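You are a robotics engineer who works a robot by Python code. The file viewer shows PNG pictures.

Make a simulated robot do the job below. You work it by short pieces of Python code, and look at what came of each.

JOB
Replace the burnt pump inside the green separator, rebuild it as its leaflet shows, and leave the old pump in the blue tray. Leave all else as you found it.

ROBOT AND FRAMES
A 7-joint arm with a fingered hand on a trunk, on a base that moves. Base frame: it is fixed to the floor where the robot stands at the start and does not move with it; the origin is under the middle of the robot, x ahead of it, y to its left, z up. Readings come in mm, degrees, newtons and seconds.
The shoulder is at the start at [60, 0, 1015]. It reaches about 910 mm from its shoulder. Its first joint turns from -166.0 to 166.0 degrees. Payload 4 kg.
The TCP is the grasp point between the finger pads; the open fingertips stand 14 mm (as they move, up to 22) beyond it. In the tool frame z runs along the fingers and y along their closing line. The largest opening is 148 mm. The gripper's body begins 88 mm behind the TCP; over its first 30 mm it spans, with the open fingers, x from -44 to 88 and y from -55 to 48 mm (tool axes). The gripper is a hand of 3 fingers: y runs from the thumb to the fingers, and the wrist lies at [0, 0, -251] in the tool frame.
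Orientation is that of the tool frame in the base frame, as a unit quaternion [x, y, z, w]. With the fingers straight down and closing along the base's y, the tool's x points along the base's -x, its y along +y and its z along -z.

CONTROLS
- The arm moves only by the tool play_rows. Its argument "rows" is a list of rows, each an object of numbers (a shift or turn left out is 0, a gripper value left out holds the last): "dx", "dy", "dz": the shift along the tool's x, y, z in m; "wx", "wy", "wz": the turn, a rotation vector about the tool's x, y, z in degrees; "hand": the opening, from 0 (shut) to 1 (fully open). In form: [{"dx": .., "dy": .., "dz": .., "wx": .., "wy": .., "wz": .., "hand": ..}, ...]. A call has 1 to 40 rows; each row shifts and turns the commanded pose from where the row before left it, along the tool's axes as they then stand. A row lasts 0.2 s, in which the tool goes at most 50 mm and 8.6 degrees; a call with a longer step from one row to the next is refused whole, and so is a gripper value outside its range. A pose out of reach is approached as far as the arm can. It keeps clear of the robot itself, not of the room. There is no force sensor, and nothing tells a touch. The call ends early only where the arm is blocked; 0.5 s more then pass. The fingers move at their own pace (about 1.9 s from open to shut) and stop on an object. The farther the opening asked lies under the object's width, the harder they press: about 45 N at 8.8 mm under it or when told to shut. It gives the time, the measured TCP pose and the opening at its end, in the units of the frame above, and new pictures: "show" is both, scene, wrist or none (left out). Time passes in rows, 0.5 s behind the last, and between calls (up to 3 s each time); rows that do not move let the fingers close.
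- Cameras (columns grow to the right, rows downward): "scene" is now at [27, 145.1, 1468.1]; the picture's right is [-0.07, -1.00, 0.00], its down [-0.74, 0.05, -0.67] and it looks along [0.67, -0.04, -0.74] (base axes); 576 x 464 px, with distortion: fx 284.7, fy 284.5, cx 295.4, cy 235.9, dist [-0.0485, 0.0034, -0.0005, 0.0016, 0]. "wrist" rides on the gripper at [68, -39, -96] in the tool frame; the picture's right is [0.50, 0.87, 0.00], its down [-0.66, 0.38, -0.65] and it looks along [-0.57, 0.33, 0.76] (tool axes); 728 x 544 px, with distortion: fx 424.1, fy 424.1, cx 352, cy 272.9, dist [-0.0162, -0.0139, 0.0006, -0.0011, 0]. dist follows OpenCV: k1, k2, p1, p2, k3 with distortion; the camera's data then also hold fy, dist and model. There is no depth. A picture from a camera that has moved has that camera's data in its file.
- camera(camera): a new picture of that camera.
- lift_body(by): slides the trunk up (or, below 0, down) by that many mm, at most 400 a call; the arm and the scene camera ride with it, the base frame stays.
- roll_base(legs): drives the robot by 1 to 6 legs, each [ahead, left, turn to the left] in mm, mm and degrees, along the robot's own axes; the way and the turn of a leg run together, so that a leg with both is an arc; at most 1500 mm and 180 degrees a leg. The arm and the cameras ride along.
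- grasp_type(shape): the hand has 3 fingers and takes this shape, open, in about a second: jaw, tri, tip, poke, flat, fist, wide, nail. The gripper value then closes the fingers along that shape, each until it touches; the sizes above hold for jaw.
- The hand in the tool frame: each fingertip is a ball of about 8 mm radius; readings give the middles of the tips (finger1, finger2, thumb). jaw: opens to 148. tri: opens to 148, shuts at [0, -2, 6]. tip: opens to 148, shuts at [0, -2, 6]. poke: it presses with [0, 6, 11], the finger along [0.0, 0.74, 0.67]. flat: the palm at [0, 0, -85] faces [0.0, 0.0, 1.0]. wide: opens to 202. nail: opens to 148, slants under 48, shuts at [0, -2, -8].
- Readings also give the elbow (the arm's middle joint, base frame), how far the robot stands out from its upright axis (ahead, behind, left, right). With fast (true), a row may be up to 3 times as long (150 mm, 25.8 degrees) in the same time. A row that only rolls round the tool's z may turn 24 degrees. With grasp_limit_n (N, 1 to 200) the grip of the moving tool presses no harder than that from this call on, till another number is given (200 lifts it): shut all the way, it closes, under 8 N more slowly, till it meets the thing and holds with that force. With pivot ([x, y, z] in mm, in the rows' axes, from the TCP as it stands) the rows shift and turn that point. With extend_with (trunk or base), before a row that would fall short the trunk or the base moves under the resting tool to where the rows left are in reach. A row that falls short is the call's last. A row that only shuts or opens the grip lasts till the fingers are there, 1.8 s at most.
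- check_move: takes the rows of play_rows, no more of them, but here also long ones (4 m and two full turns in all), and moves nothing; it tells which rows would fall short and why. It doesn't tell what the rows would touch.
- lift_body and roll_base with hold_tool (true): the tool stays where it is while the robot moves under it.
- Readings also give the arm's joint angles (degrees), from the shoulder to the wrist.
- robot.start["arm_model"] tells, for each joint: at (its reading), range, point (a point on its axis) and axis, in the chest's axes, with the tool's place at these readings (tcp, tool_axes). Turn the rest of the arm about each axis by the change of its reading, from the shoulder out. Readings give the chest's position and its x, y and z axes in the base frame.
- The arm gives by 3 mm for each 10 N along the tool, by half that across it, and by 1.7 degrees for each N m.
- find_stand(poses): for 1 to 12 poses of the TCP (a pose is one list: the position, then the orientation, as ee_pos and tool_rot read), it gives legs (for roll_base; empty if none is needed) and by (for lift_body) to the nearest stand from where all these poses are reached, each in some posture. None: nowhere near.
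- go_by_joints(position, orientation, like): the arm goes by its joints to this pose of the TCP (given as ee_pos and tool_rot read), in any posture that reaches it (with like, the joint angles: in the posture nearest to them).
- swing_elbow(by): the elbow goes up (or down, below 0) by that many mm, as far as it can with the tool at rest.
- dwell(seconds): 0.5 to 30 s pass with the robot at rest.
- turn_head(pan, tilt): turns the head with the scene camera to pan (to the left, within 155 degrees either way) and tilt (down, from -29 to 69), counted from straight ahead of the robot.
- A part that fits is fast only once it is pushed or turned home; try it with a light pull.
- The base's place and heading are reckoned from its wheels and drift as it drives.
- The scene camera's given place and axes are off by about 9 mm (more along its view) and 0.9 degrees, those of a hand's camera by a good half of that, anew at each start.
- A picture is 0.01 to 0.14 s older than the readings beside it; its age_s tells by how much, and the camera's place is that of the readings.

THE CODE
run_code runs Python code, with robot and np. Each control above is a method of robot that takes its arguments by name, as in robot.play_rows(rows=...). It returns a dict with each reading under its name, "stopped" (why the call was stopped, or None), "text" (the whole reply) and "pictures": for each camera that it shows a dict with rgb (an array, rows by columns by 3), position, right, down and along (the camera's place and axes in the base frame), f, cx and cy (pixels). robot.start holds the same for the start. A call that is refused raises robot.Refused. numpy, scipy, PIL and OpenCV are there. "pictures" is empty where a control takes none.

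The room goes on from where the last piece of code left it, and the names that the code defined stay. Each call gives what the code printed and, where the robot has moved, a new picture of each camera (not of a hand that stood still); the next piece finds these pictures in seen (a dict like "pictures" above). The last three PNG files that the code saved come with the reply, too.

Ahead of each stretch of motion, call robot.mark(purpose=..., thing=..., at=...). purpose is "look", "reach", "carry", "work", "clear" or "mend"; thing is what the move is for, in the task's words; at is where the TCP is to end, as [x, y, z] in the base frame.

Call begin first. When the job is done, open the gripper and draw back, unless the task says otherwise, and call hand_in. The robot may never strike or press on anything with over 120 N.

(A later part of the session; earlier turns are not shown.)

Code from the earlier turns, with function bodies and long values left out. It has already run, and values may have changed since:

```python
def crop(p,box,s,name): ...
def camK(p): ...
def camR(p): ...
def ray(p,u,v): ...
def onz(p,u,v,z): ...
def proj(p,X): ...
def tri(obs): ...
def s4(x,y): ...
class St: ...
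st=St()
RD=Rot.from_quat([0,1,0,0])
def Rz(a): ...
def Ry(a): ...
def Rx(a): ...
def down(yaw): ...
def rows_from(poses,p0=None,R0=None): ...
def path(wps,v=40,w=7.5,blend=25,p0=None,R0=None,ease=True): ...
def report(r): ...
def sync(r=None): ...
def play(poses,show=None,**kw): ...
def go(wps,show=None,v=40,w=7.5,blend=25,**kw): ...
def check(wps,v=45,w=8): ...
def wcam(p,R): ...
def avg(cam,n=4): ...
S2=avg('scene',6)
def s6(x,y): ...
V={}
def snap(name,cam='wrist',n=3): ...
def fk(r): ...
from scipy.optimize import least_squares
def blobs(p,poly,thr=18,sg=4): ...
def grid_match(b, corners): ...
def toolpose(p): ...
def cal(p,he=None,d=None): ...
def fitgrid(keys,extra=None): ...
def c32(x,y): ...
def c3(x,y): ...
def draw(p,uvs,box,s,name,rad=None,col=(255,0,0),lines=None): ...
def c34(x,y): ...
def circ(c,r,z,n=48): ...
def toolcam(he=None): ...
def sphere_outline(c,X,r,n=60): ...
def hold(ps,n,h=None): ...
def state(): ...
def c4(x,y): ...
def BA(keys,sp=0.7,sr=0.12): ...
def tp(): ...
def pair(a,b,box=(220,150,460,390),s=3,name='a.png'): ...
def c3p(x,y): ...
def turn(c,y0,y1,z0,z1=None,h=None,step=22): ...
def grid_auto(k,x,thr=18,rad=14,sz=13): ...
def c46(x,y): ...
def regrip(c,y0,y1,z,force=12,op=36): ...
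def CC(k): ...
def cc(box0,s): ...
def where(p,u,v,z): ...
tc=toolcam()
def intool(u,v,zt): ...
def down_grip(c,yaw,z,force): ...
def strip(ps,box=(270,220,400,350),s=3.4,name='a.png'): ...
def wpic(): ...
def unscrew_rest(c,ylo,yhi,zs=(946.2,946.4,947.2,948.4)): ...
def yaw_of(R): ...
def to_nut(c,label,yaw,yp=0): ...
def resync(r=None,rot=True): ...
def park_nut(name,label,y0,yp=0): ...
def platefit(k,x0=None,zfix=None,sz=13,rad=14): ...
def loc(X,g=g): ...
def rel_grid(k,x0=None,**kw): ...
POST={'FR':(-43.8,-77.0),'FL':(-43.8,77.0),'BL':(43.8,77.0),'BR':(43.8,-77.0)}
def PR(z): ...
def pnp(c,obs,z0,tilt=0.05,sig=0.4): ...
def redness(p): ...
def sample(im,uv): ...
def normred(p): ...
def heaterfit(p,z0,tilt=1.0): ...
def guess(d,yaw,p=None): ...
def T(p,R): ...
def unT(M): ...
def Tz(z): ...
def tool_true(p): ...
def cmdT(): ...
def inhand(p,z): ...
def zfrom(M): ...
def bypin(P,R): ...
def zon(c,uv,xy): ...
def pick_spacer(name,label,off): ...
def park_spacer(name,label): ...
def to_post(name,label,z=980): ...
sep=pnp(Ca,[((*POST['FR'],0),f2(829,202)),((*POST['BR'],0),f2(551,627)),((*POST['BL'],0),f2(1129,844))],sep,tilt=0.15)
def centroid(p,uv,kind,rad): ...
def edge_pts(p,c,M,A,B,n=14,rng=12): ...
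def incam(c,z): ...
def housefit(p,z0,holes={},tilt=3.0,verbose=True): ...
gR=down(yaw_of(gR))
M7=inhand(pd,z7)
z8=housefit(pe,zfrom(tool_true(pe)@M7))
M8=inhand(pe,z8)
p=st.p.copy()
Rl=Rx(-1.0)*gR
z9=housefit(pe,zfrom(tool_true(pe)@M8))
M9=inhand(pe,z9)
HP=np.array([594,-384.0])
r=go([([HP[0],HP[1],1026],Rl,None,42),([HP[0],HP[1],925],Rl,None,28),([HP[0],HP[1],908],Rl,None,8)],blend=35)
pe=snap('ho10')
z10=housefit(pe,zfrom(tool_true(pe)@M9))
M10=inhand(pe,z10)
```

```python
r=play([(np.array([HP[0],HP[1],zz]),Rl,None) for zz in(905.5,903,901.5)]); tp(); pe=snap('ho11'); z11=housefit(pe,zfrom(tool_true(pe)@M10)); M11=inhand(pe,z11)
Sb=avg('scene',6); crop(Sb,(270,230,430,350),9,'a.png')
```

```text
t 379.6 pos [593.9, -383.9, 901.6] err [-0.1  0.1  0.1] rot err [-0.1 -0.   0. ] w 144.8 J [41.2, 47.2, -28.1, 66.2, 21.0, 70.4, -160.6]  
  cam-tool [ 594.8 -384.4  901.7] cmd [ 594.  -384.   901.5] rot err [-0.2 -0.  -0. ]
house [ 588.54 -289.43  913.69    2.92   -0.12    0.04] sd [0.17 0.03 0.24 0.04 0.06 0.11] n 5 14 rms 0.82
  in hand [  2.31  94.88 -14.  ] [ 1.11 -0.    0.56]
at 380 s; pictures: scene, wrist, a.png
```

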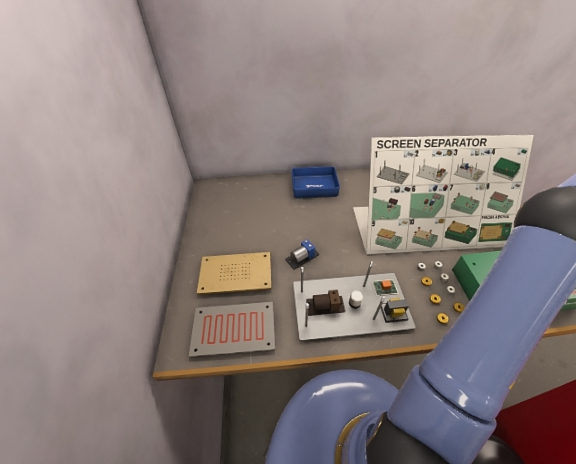

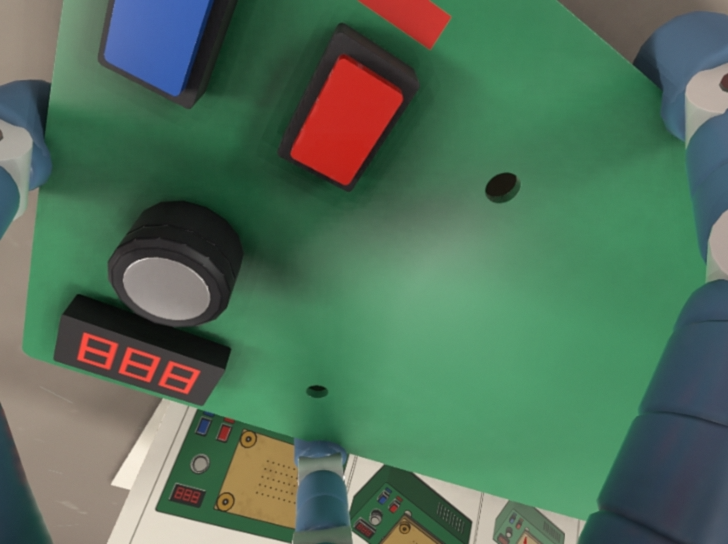

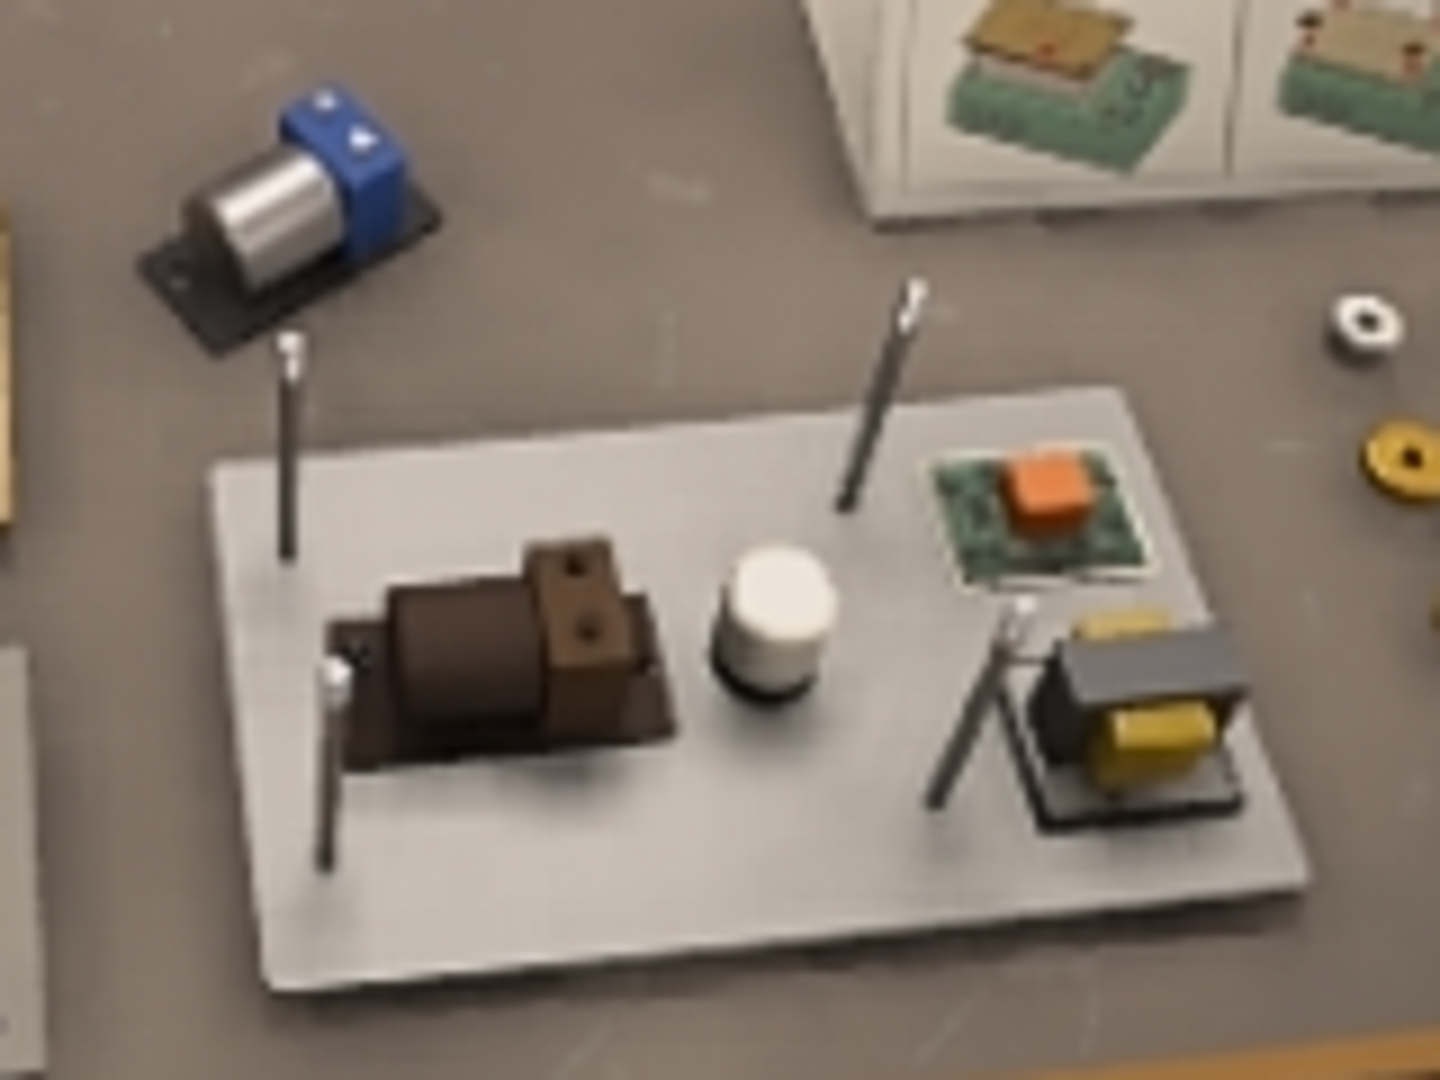

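```python
r=play([(np.array([HP[0],HP[1],zz]),Rl,None) for zz in(899,896.5)]); tp(); pe=snap('ho11'); z11=housefit(pe,zfrom(tool_true(pe)@M10)); M11=inhand(pe,z11)
```

```text
t 380.1 pos [593.7, -385.1, 899.5] err [-0.3 -1.1  3. ] rot err [-0.  -0.1  0.1] w 144.7 J [41.3, 47.4, -27.9, 66.3, 21.1, 70.1, -160.7]  
  cam-tool [ 593.3 -383.4  899.6] cmd [ 594.  -384.   896.5] rot err [-0.1 -0.   0.1]
house [ 586.92 -288.22  912.56    3.05    0.23   -0.04] sd [0.17 0.03 0.24 0.04 0.06 0.11] n 5 15 rms 0.81
  in hand [  2.22  95.07 -14.76] [ 1.31 -0.04  0.54]
at 380 s; pictures: scene, wrist
```

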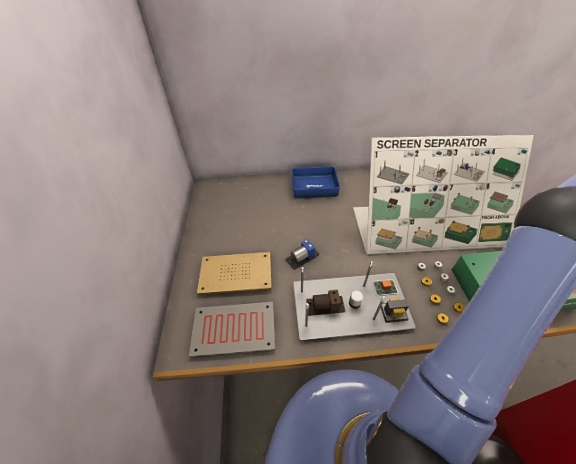

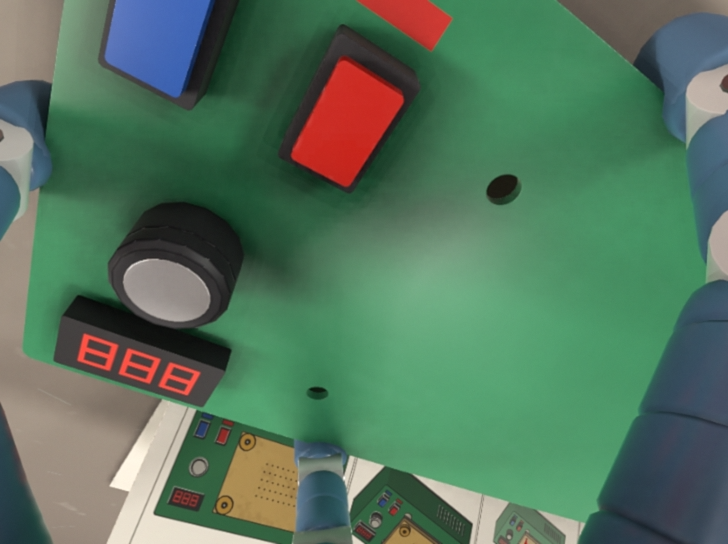

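```python
robot.mark(purpose='clear',thing='housing',at=[594,-384,960])
r=play([(np.array([HP[0],HP[1],899.5]),Rl,1.0)]); pe=snap('ho12'); z12=housefit(pe,z11); inhand(pe,z12); HOUSE=z12.copy()
RT=Rz(2.3)*Ry(-20)*RD
print(RT.apply([0,0,1]).round(2).tolist())
robot.mark(purpose='reach',thing='burnt pump',at=[575,140,888])
ps=path([([594,-384,975],Rl,None,25),([590,-330,1015],down(2.3),55/202,40),([572,135,1015],RT,None,46),([572,138,985],RT,None,12)],blend=30)
r=play(hold(ps,1)); print(r['fingertips']); tp(); pa=snap('pu0'); crop(pa,(100,0,660,420),2.6,'a.png')
```

```text
t 380.8 pos [593.7, -385.2, 900.0] err [-0.3 -1.2  0.5] rot err [ 0.1 -0.1  0.1] w 157.5 J [41.4, 47.4, -27.9, 66.2, 21.1, 70.3, -160.6]  
house [ 587.2  -288.54  912.38    3.      0.18   -0.16] sd [0.13 0.03 0.2  0.04 0.06 0.09] n 5 16 rms 1.12
  in hand [  1.94  94.9  -13.99] [ 1.22 -0.18  0.5 ]
[0.34, 0.01, -0.94]
t 385.3 pos [570.3, 139.0, 986.7] err [-1.7  1.   1.7] rot err [-0.2  0.1 -0. ] w 56.1 J [1.6, -21.1, 8.5, 139.3, 2.0, 41.8, -86.6]  
[[30.3, 18.8, 4.1], [-30.9, 19.4, 6.2], [-0.6, -35.4, 5.7]]
  cam-tool [569.9 137.6 986.7] cmd [572. 138. 985.] rot err [-0.1  0.1  0. ]
at 385 s; pictures: scene, wrist, a.png
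```

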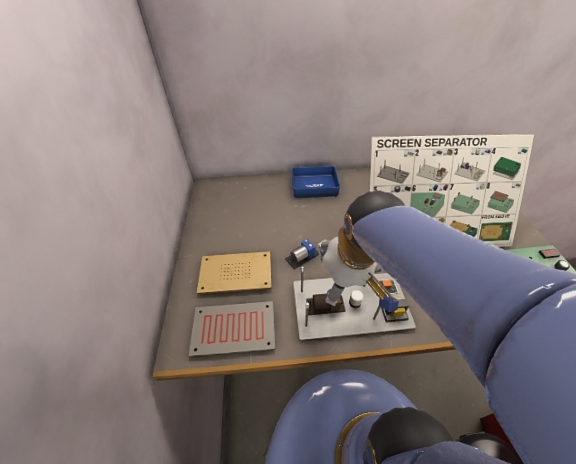

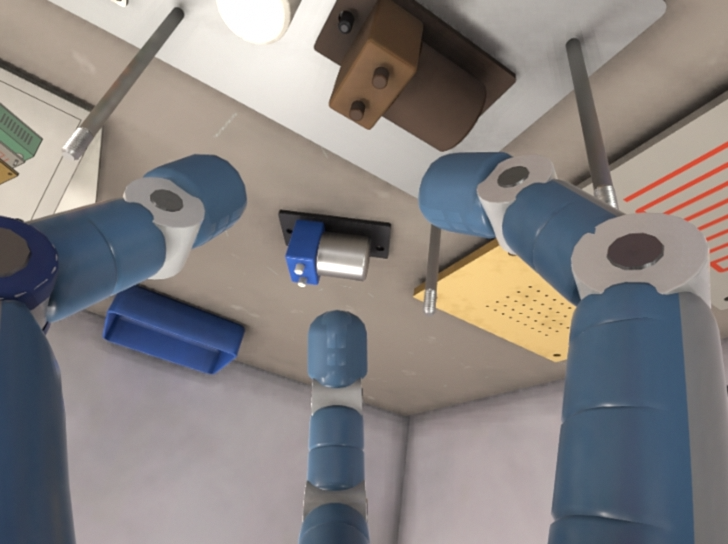

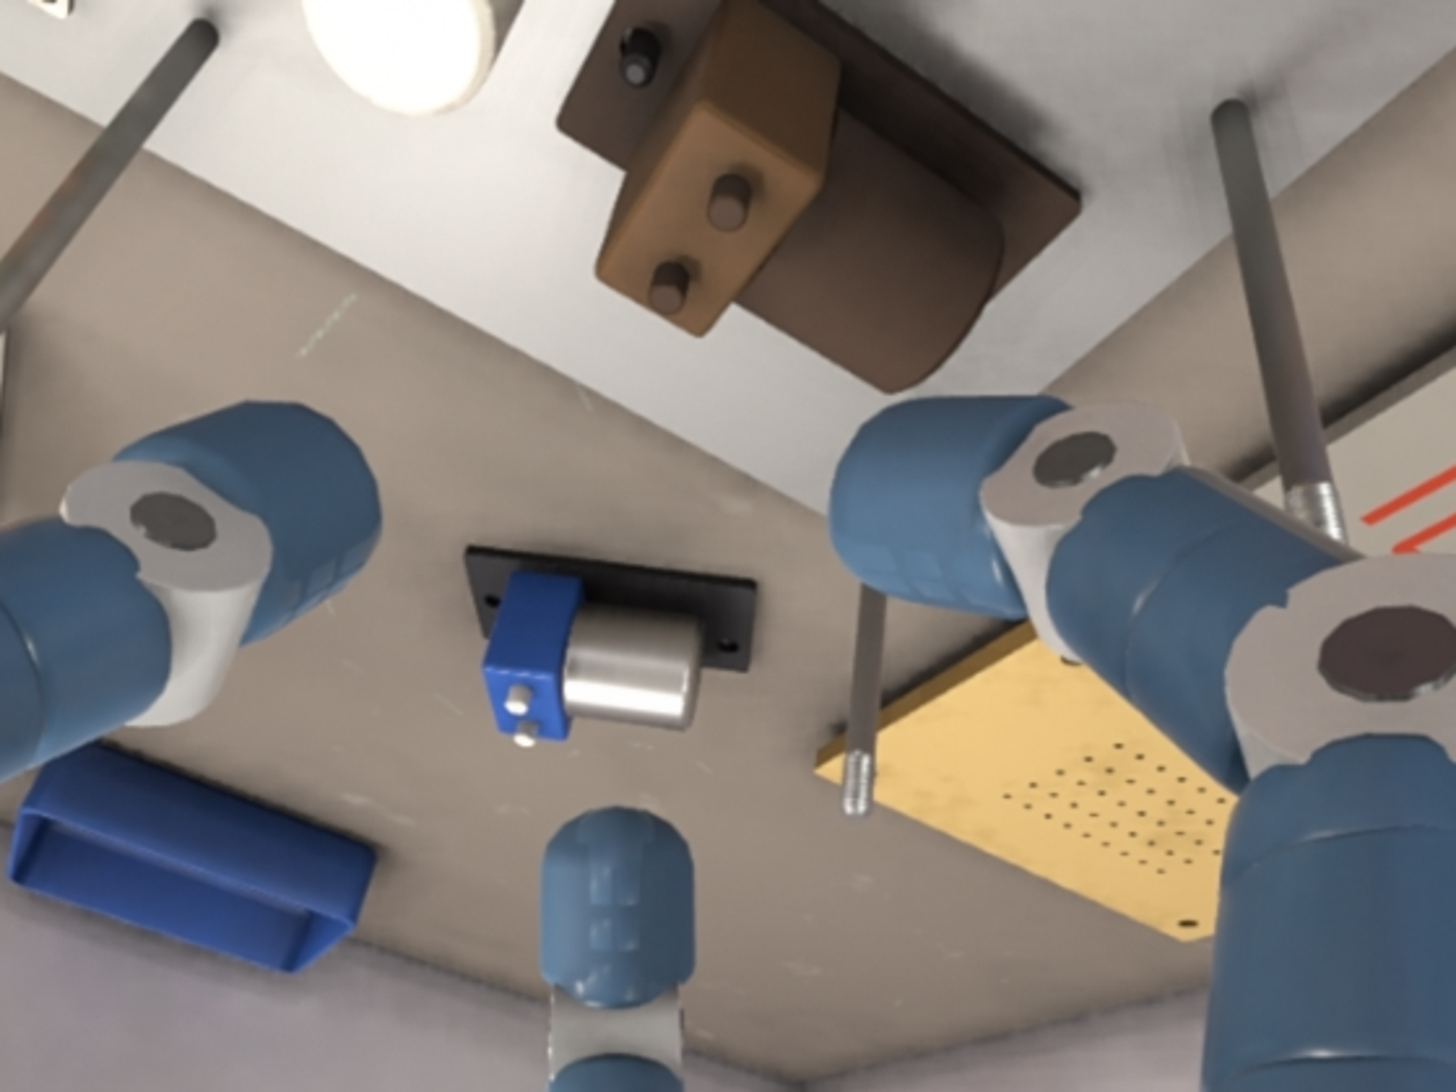

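```python
import inspect
print(st.p, st.R)
from PIL import Image
Image.fromarray(V['pu0']['rgb'].astype(np.uint8)).resize((1456,1088),Image.LANCZOS).save('a.png')
```

```text
[572. 138. 985.] Rotation.from_matrix(array([[-0.9, -0. ,  0.3],
                            [-0. ,  1. ,  0. ],
                            [-0.3, -0. , -0.9]]))
at 385 s; pictures: a.png
```

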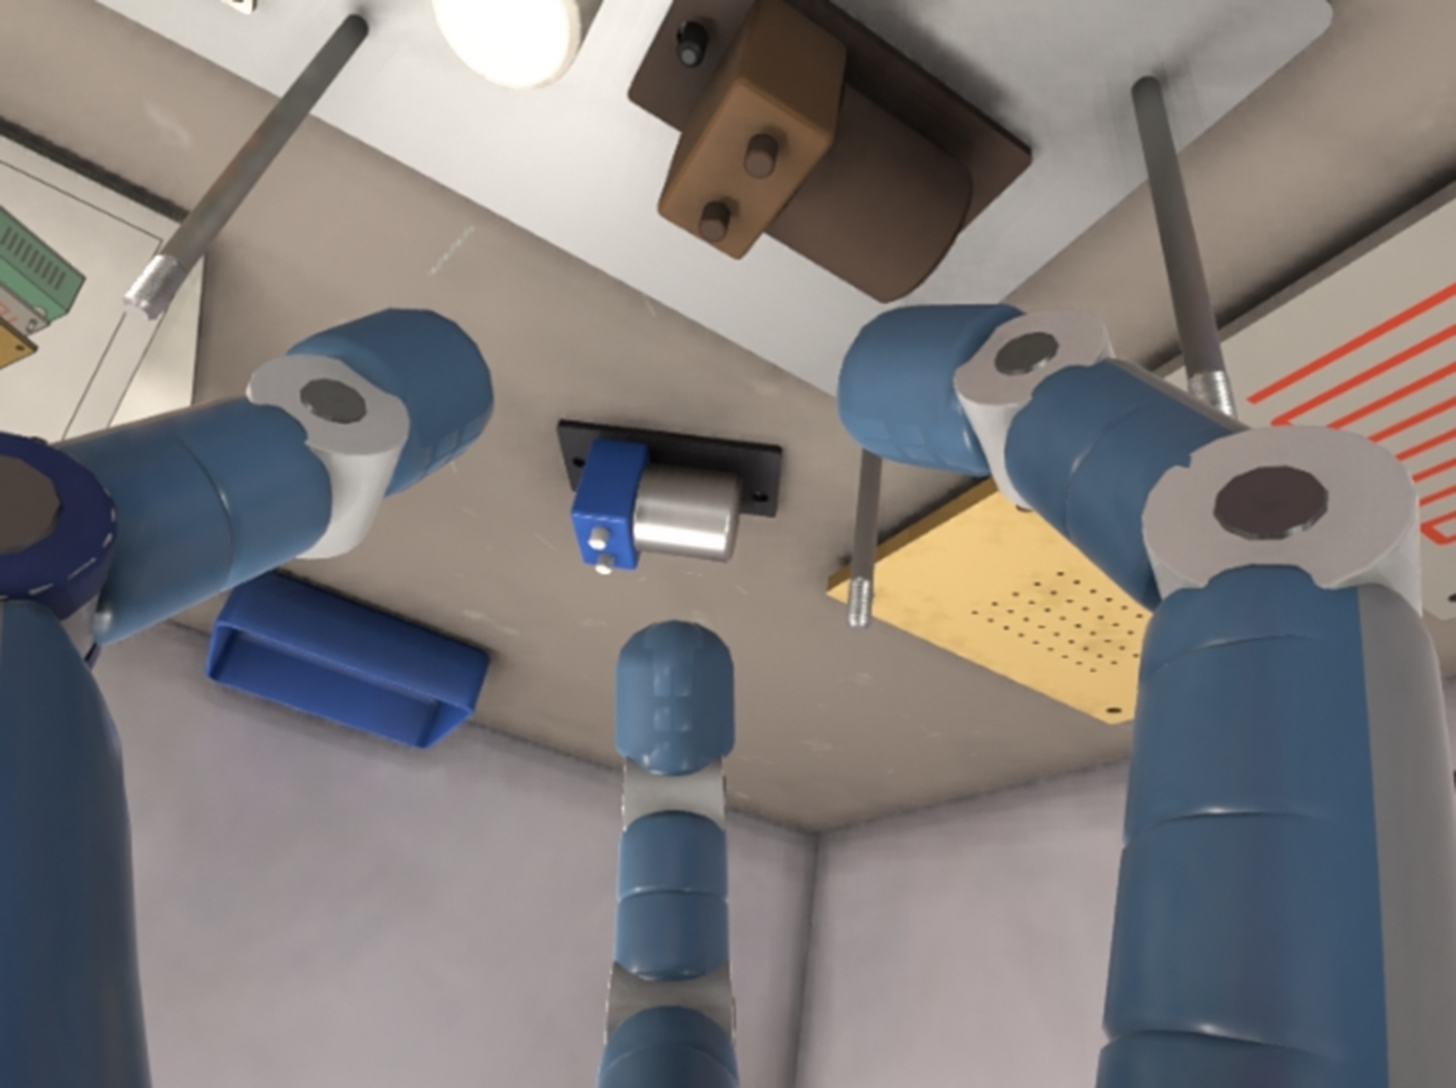

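```python
pa=V['pu0']; ca=cal(pa); g=cc((100,0),2.6)
print('cam',ca['position'])
np.set_printoptions(precision=1,suppress=True)
h2=cc((0,0),2.0)
print('post BR tip',onz(ca,*h2(140,300),958.4),'BL tip',onz(ca,*g(856,805),958.4))
for z in (858,860,862):
    print(z,'feet BR',onz(ca,*g(203,33),z),'FL',onz(ca,*g(1230,112),z))
for nm,uv,z in [('nip1',(728,209),908),('nip2',(667,293),908),('h1',(700,105),902),('h2',(822,188),902),('h3',(700,337),902),('h4',(596,270),902),('pin',(636,71),869),('b1',(557,126),863),('b2',(1082,205),863),('filter',(400,40),885)]:
    print(nm,onz(ca,*g(*uv),z))
for nm,uv,z in [('hole1',(491,600),853.5),('hole2',(727,645),853.5),('n1',(517,702),896.4),('n2',(525,738),896.4),('b1',(466,548),853.5),('b2',(757,580),853.5),('b3',(750,670),853.5)]:
    print(nm,onz(ca,*g(*uv),z))
crop(pa,(200,0,540,170),4,'a.png'); crop(pa,(260,190,420,310),8,'b.png')
S=avg('scene'); S3=S; print(S['position'],S['along']); uv=proj(S,[560,140,880])[0]; print(uv)
u,v=int(uv[0]),int(uv[1]); crop(S,(u-90,v-100,u+90,v+50),6,'c.png')
```

```text
cam [ 476.2  100.7 1051.9]
post BR tip [619.3  55.  958.4] BL tip [612.6 206.7 958.4]
858 feet BR [624.8  53.5 858. ] FL [527.9 206.3 858. ]
860 feet BR [623.3  54.  860. ] FL [527.3 205.2 860. ]
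862 feet BR [621.8  54.5 862. ] FL [526.8 204.1 862. ]
nip1 [564.2 137.5 908. ]
nip2 [581.8 138.  908. ]
h1 [557.4 127.  902. ]
h2 [556.8 147.9 902. ]
h3 [590.  148.5 902. ]
h4 [589.8 128.2 902. ]
pin [576.9 121.1 869. ]
b1 [597.4 115.1 863. ]
b2 [552.  198.2 863. ]
filter [586.   87.2 885. ]
hole1 [750.7 167.7 853.5]
hole2 [717.5 233.8 853.5]
n1 [729.2 178.1 896.4]
n2 [745.5 188.4 896.4]
b1 [733.  151.7 853.5]
b2 [685.9 222.3 853.5]
b3 [723.2 246.6 853.5]
[ 238.8  245.2 1470. ] [ 0.7 -0.  -0.7]
[331.5 300.5]
at 385 s; pictures: a.png, b.png, c.png
```

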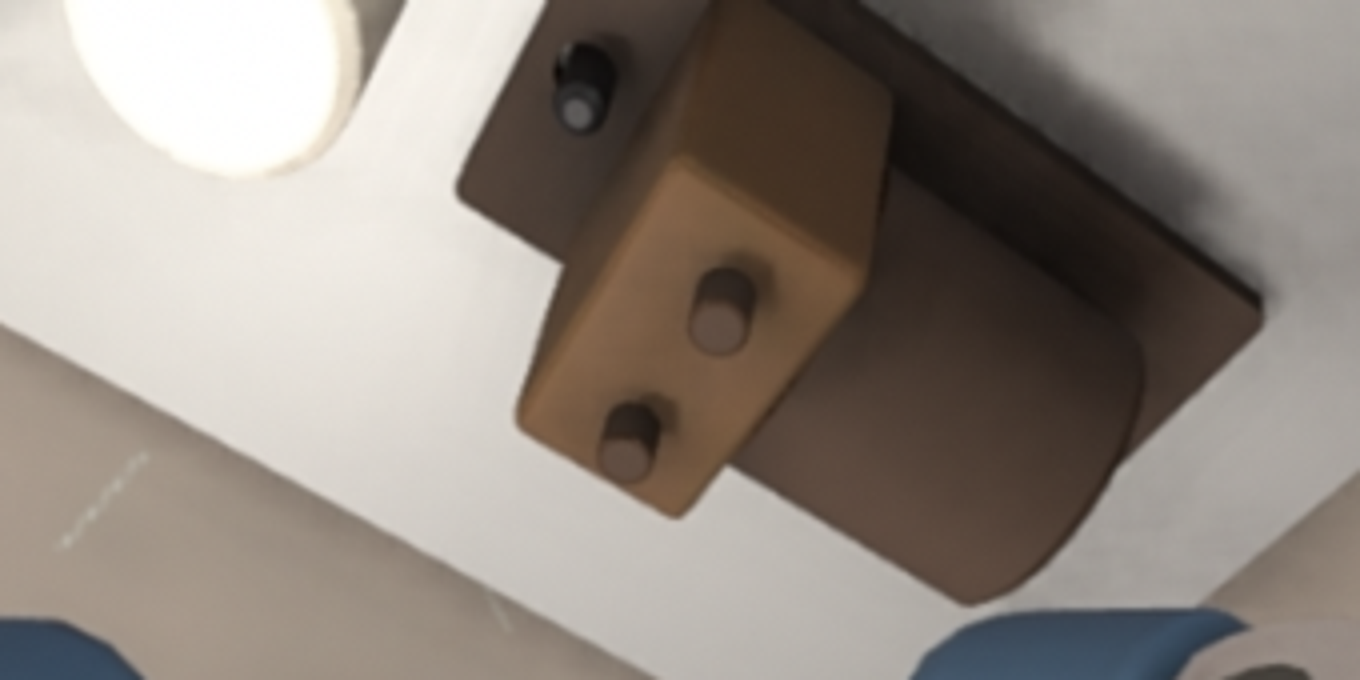

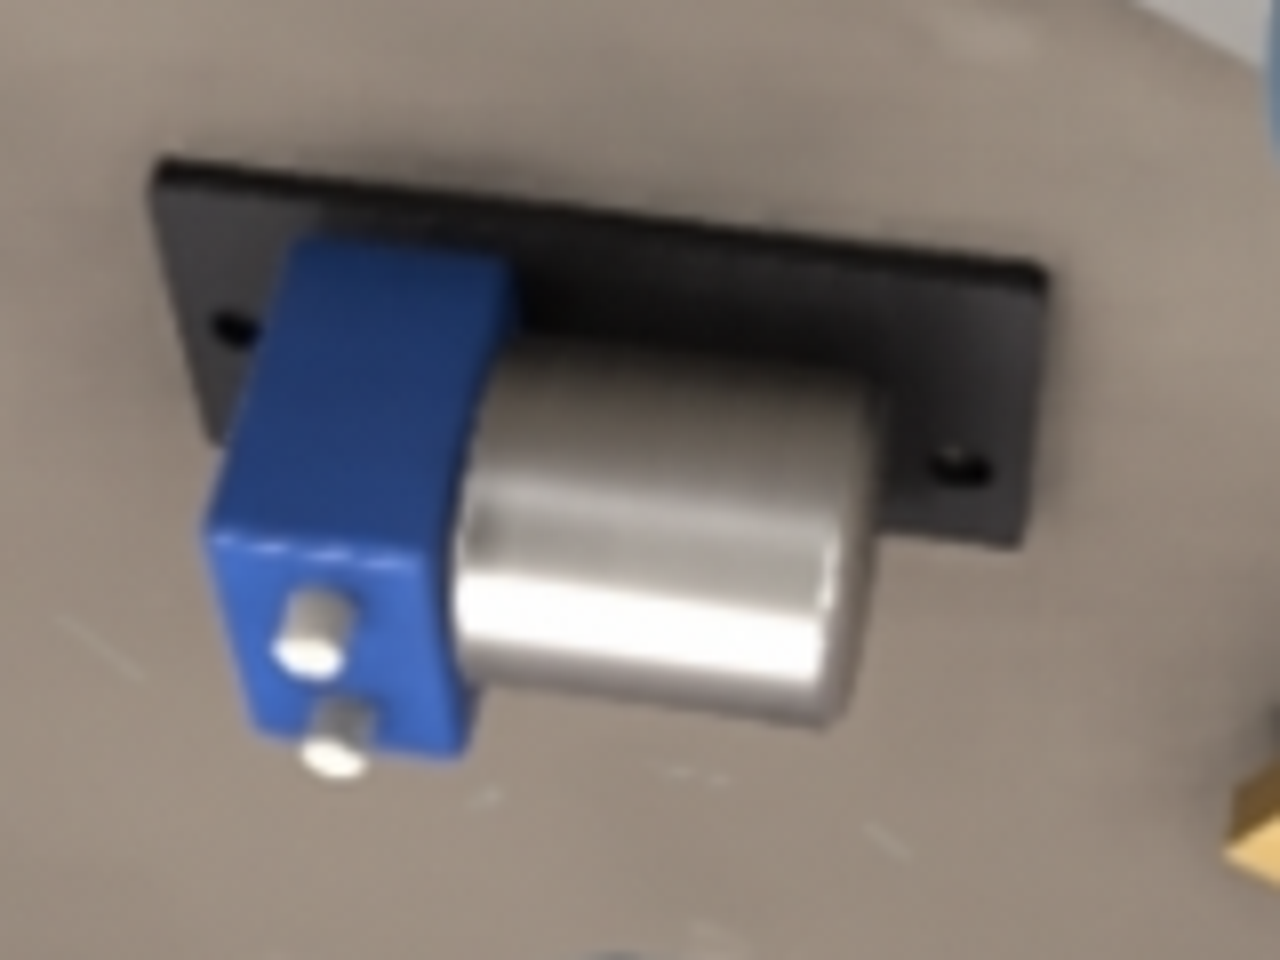

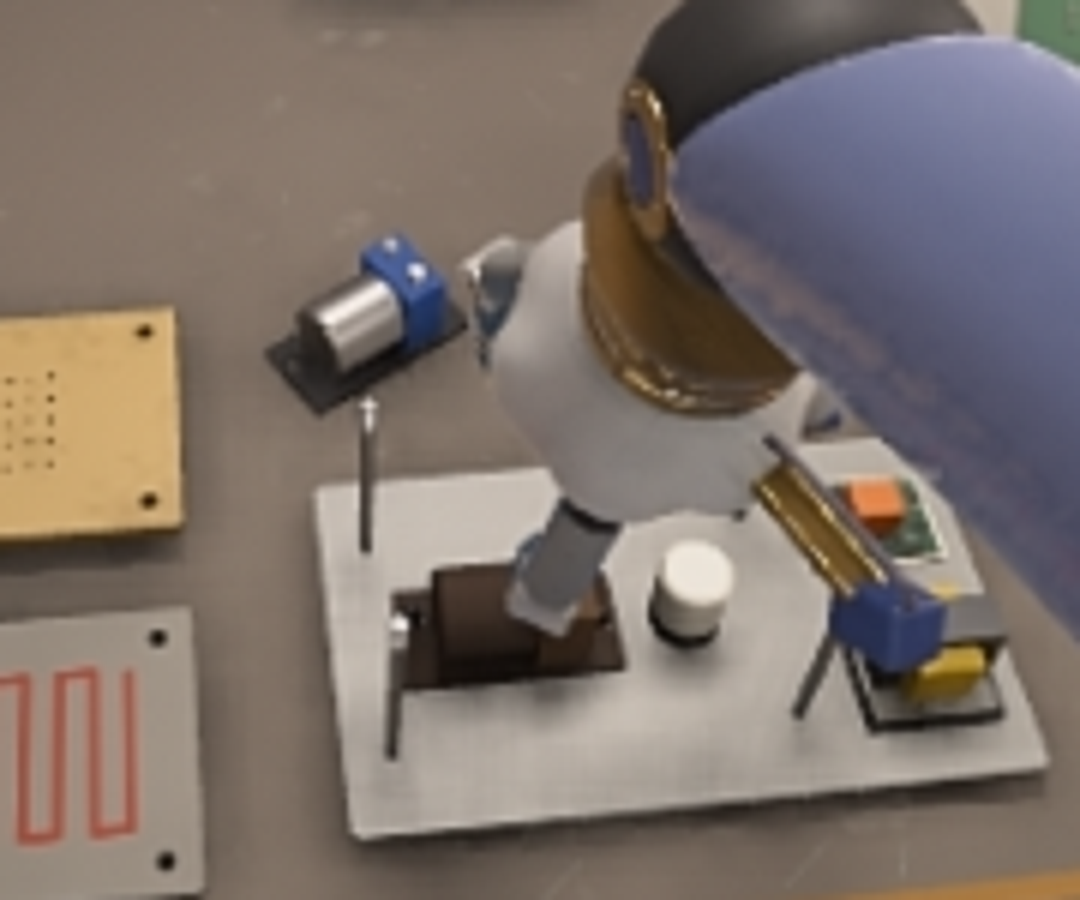

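```python
gs=cc((241,200),6); f4=cc((200,0),4)
print(POST, sep)
# scene camera correction from posts
P3={k:np.array([*POST[k][:2]]) for k in POST}
def sp(k,z): 
    return np.r_[P3[k],z]
obs=[('BL',958.4,gs(369,402)),('FL',958.4,gs(399,620)),('BL',860,gs(366,549)),('FL',860,gs(391,756)),('FR',860,gs(799,715))]
def W(k,z): 
    o={'FR':(-43.8,-77),'FL':(-43.8,77),'BL':(43.8,77),'BR':(43.8,-77)}[k]
    return np.r_[np.array([574,130])+Rz(2.35).apply([*o,0])[:2],z]
def scam(d):
    c=dict(S3); c['position']=np.array(S3['position'])+d; return c
s=least_squares(lambda d: np.concatenate([proj(scam(d),W(k,z))[0]-uv for k,z,uv in obs]),np.zeros(3)); print(s.x,s.fun)
Sc=scam(s.x)
# filter top: circle fit
pts=[f4(*q) for q in [(68,20),(100,95),(150,145),(220,175),(290,168),(335,115),(340,50)]]
for z in (880,885,890,895,900):
    X=np.array([onz(ca,*q,z)[:2] for q in pts]); A=np.c_[2*X,np.ones(len(X))]; c=np.linalg.lstsq(A,(X**2).sum(1),rcond=None)[0]
    print(z,'wrist',c[:2],np.sqrt(c[2]+c[:2]@c[:2]).round(1),'scene',onz(Sc,*gs(696,572),z),onz(Sc,*gs(660,574),z))
print('foot',onz(Sc,*gs(686,612),860))
for zb in (862,863,864):
    B0=onz(ca,*f4(893,97),zb); o,d=ray(ca,*f4(865,277)); t=((B0-o)[:2]@d[:2])/(d[:2]@d[:2]); print('head edge',B0,o+t*d)
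# motor silhouettes
def sil(c,q1,q2):
    o,d1=ray(c,*q1); _,d2=ray(c,*q2); n=np.cross(d1,d2); return o,n/np.linalg.norm(n)
o,n1=sil(ca,f4(900,168),f4(1120,318)); _,n2=sil(ca,f4(730,468),f4(955,598))
for z in (878,880,882,884):
    s2=least_squares(lambda q:[abs(n1@(np.array([q[0],165,z])-o))-q[1],abs(n2@(np.array([q[0],165,z])-o))-q[1]],[573,16]); print(z,s2.x)
print(st.last['fingertips'] if 'fingertips' in st.last else None)
```

```text
{'FR': (-43.8, -77.0), 'FL': (-43.8, 77.0), 'BL': (43.8, 77.0), 'BR': (43.8, -77.0)} [573.8 128.8 958.4   2.3  -0.3  -0.2]
[ 21.4   0.7 -15.1] [-0.3  0.3  0.2  0.6 -0.5 -0.2  0.2 -0.3  0.3 -0.6]
880 wrist [587.9  85. ] 14.3 scene [583.5  83.9 880. ] [583.6  97.9 880. ]
885 wrist [584.7  85.5] 13.9 scene [580.7  85.3 885. ] [580.8  99.1 885. ]
890 wrist [581.4  85.9] 13.5 scene [577.9  86.7 890. ] [578.  100.4 890. ]
895 wrist [578.2  86.4] 13.1 scene [575.1  88.2 895. ] [575.2 101.7 895. ]
900 wrist [574.9  86.8] 12.7 scene [572.3  89.6 900. ] [572.4 103.  900. ]
foot [577.5  85.8 860. ]
head edge [558.9 149.  862. ] [558.9 148.9 896.1]
head edge [558.5 148.7 863. ] [558.5 148.7 896.9]
head edge [558.  148.4 864. ] [558.  148.4 897.7]
878 [575.7  17.5]
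880 [574.5  17.3]
882 [573.3  17.1]
884 [572.1  16.9]
[[30.3, 18.8, 4.1], [-30.9, 19.4, 6.2], [-0.6, -35.4, 5.7]]
at 385 s; pictures: none, as the robot has not moved
```

```python
def onplane(c,u,v,n,d0):
    o,d=ray(c,u,v); n=np.array(n,float); return o+d*(d0-o@n)/(d@n)
for x_ in (8,10,12):
    print(x_,'joint',onplane(tc,*h2(333,401),[1,0,0],x_),'joint2',onplane(tc,*h2(5,505),[1,0,0],x_+2))
print('thumb outline (x=0 plane)')
for q in [(290,352),(330,322),(400,308),(450,318),(485,360),(490,410),(460,455),(420,480),(385,497),(375,530),(345,555),(255,385),(280,360)]:
    print(q,onplane(tc,*h2(*q),[1,0,0],0),onplane(tc,*h2(*q),[1,0,0],6))
im=Image.fromarray(pa['rgb']).copy()
from PIL import ImageDraw
im=im.crop((0,120,300,340)).resize((1200,880),Image.BICUBIC); dr=ImageDraw.Draw(im)
for X in [(0,-36,6)]:
    uv=proj(tc,X)[0]; dist=np.linalg.norm(np.array(X)-tc['position']); r=8/dist*424*4
    cx,cy=(uv[0]+.5)*4,(uv[1]+.5-120)*4; dr.ellipse([cx-r,cy-r,cx+r,cy+r],outline='red')
for y in range(-70,-20,10):
    for z in range(-30,20,10):
        uv=proj(tc,[0,y,z])[0]; cx,cy=(uv[0]+.5)*4,(uv[1]+.5-120)*4; dr.ellipse([cx-2,cy-2,cx+2,cy+2],fill='yellow'); dr.text((cx+3,cy),f'{y},{z}',fill='yellow')
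im.save('a.png')
```

```text
8 joint [  8.  -43.1 -16.2] joint2 [ 10.  -57.8 -45.7]
10 joint [ 10.  -42.8 -18.8] joint2 [ 12.  -56.9 -47.4]
12 joint [ 12.  -42.5 -21.4] joint2 [ 14.  -56.1 -49. ]
thumb outline (x=0 plane)
(290, 352) [  0.  -51.5  -0.2] [  6.  -49.9  -8.5]
(330, 322) [  0.  -49.9   9.6] [  6.  -48.4   0.4]
(400, 308) [  0.  -43.6  20.7] [  6.  -42.7  10.5]
(450, 318) [  0.  -37.   24.4] [  6.  -36.7  13.9]
(485, 360) [  0.  -30.2  17.9] [  6.  -30.4   8. ]
(490, 410) [  0.  -27.1   6.6] [  6.  -27.7  -2.3]
(460, 455) [  0.  -28.7  -5.4] [  6.  -29.1 -13.3]
(420, 480) [  0.  -31.9 -12.9] [  6.  -32.  -20.1]
(385, 497) [  0.  -34.6 -18. ] [  6.  -34.5 -24.8]
(375, 530) [  0.  -34.1 -23.5] [  6.  -34.1 -29.8]
(345, 555) [  0.  -35.7 -28.5] [  6.  -35.5 -34.3]
(255, 385) [  0.  -52.3  -8.8] [  6.  -50.6 -16.4]
(280, 360) [  0.  -51.9  -2.5] [  6.  -50.2 -10.6]
at 385 s; pictures: a.png
```

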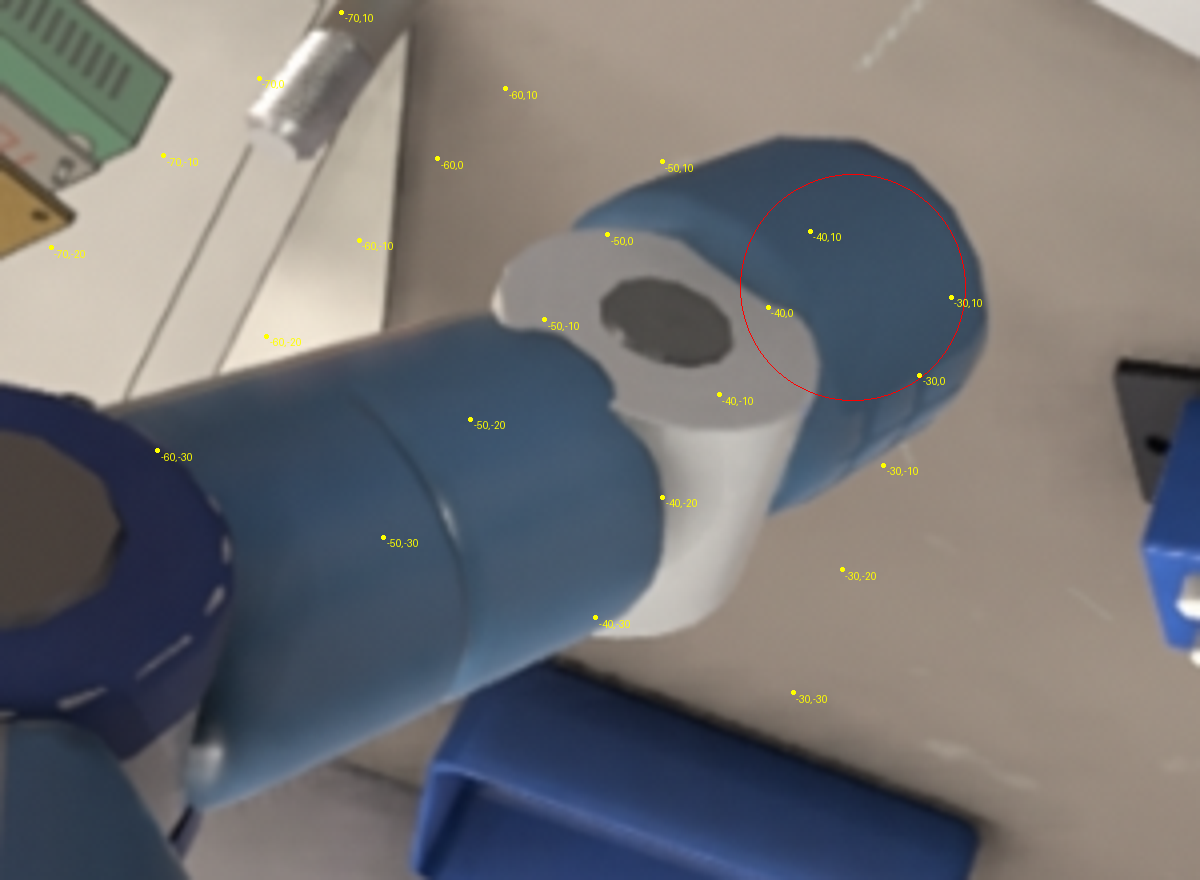

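```python
robot.mark(purpose='reach',thing='burnt pump',at=[573,144,889])
r=go([((562.5,144,918),RT,46/202)],v=30)
p=snap('pu1'); c1=cal(p); print(toolpose(p)[0], r['fingertips'])
Image.fromarray(p['rgb']).resize((1456,1088),Image.BICUBIC).save('a.png'); crop(p,(200,0,540,300),4,'b.png')
```

```text
t 386.4 pos [565.1, 139.8, 932.9] err [ 2.6 -4.2 14.9] rot err [-0.1  0.1  0. ] w 46.0 J [1.5, -16.7, 10.1, 146.6, 1.1, 30.1, -84.3]  
[564.8 141.9 933.1] [[25.8, 15.9, 4.5], [-24.6, 14.1, 6.0], [0.2, -31.3, 5.9]]
at 386 s; pictures: scene, wrist, a.png, b.png
```

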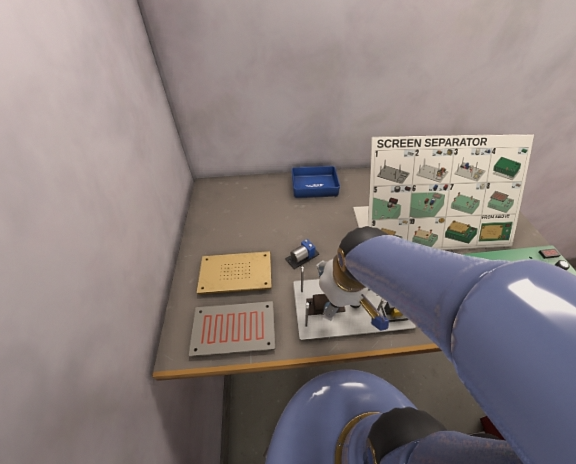

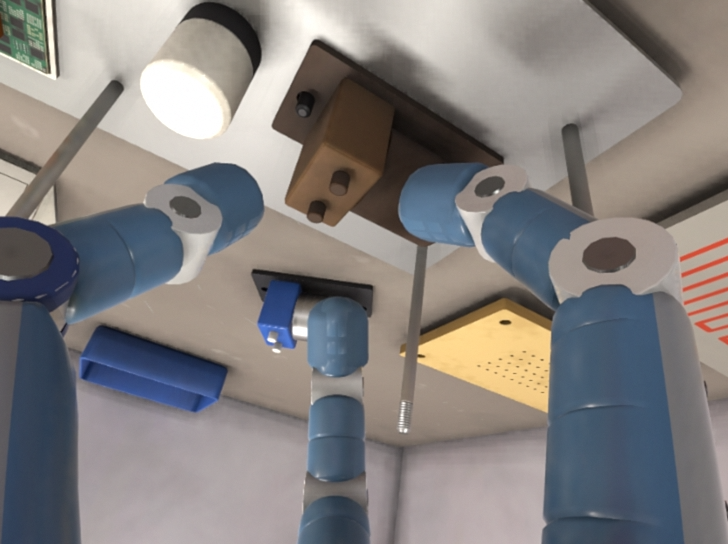

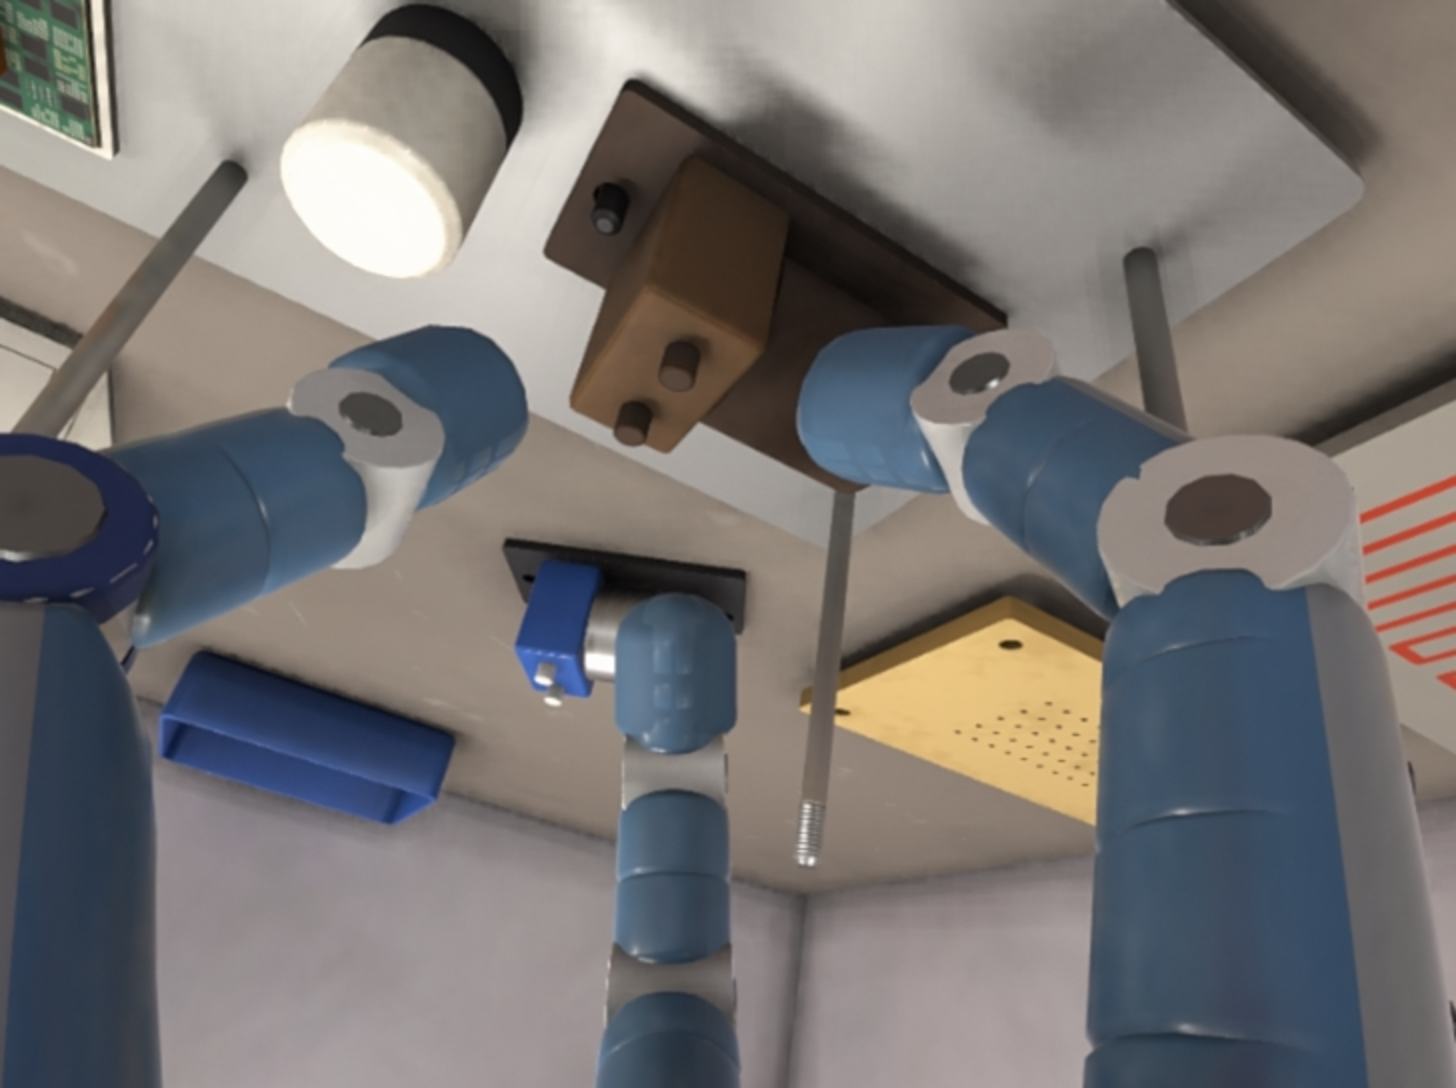

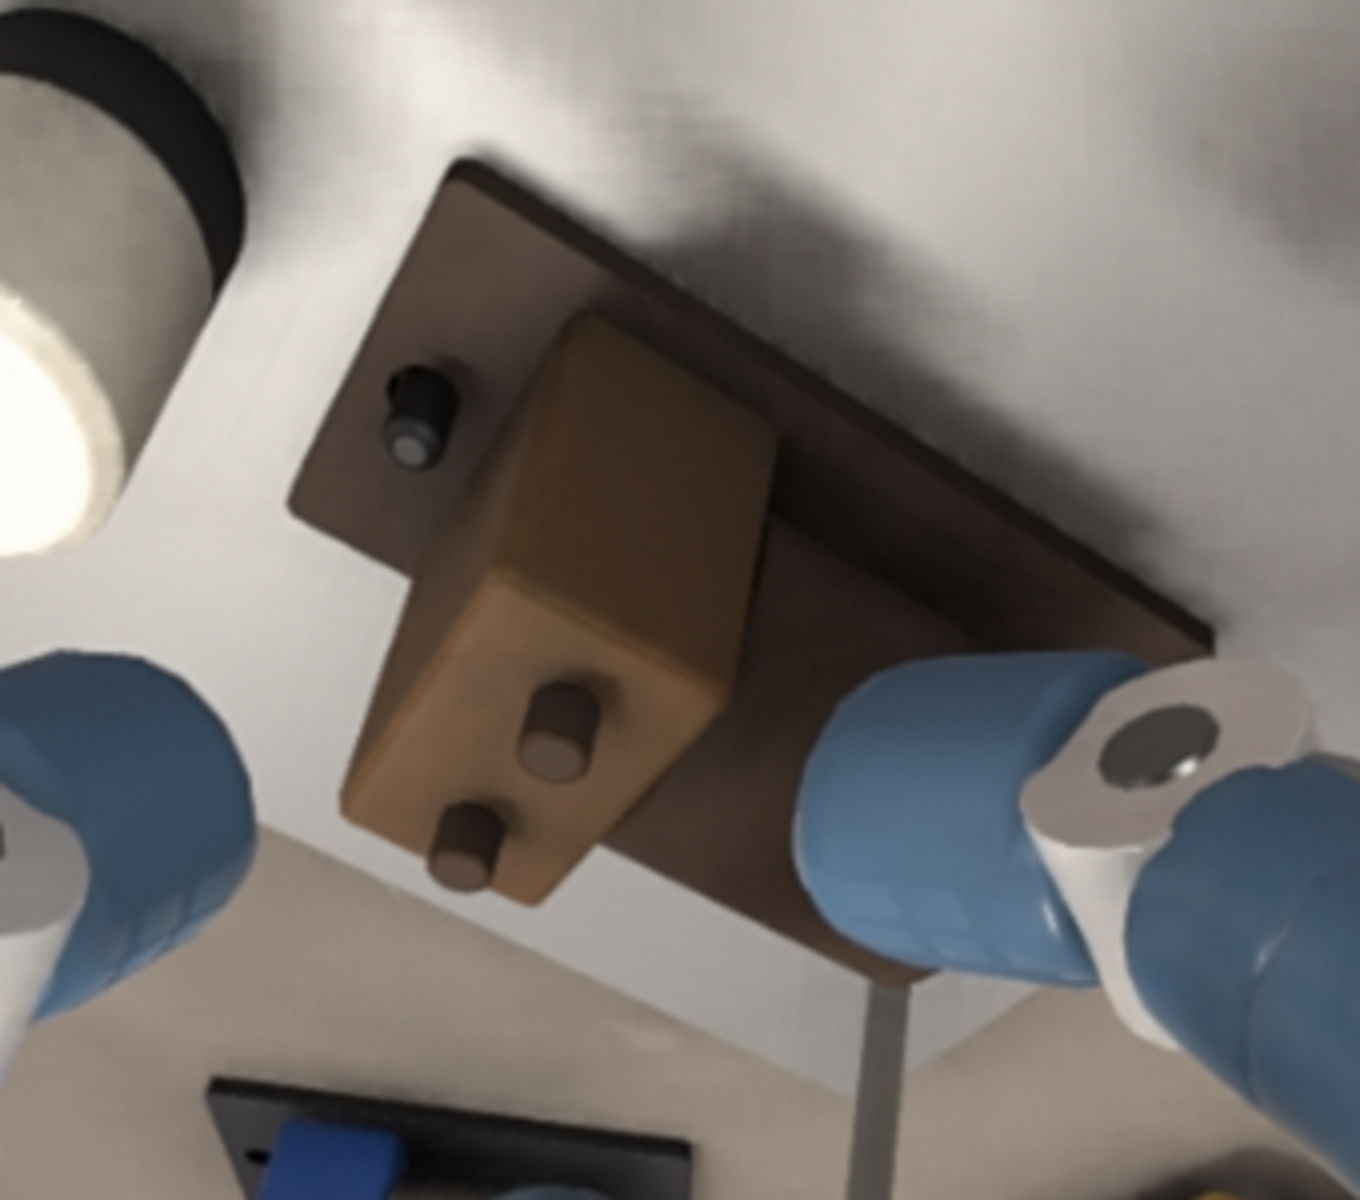

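```python
print(r['text'])
print(robot.start['arm_model'])
rr=robot.camera(camera='scene'); print(rr['text'])
print(robot.check_move(rows=[{'dx':0.0}])['text'])
```

```text
time_s: 386.4
ee_pos: [565.1, 139.8, 932.9]
tool_rot: [-0.02, 0.985, 0.003, 0.173]
gripper_width: 46.0
shape: wide
fingertips: [[25.8, 15.9, 4.5], [-24.6, 14.1, 6.0], [0.2, -31.3, 5.9]]
joint angles: [1.5, -16.7, 10.1, 146.6, 1.1, 30.1, -84.3]
elbow: [210.3, 110.1, 1352.2]
out of reach, approached as far as the arm can: row 3 (row 3: joint 4 at its end (1 is at the shoulder); short by 5.0 mm and 0.0 degrees)
joints allow a turn about the tool's z of: [120.0, -160.0]
trunk travel left (down, up): [-452.0, 138.0]
robot x, y, heading: [212.5, 100.4, 0.1]
stands out: [400.0, 352.0, 328.0, 318.0]
chest position: [213.0, 99.0, 1016.4]
chest axes: [[1.0, 0.0012, 0.0], [-0.0012, 1.0, -0.0001], [0.0, 0.0001, 1.0]]
head pan, tilt: [-3.9, 48.1]
{'at': [-2.06, 1.27, -16.18, 112.53, 0.39, 66.25, -104.27], 'range': [[-164.0, 164.0], [-84.0, 118.0], [-147.0, 147.0], [2.0, 147.0], [-164.0, 164.0], [-115.0, 115.0], [-172.0, 172.0]], 'point': [[60.0, 0.0, -161.7], [60.0, -0.1, 0.2], [62.2, 0.0, 101.2], [102.8, -8.7, 335.9], [208.9, -35.4, 327.7], [404.0, -85.0, 239.1], [404.0, -85.0, 169.1]], 'axis': [[0.0, 0.0001, -1.0], [-0.036, 0.9994, 0.0001], [0.0221, 0.0007, 0.9998], [0.2438, 0.9698, -0.0061], [0.8871, -0.2256, -0.4027], [0.2465, 0.9691, 0.0001], [0.0001, 0.0001, -1.0]], 'slides': [False, False, False, False, False, False, False], 'tcp': [404.0, -85.0, -11.6], 'tool_axes': [[-1.0, 0.0, -0.0001], [0.0, 1.0, 0.0001], [0.0001, 0.0001, -1.0]]}
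taken
every row is in reach
fingertips at the last pose, as now bent (base frame): [[540.0, 156.0, 921.0], [589.0, 158.0, 937.0], [567.0, 111.0, 929.0]]
at 386 s; pictures: scene, wrist
```

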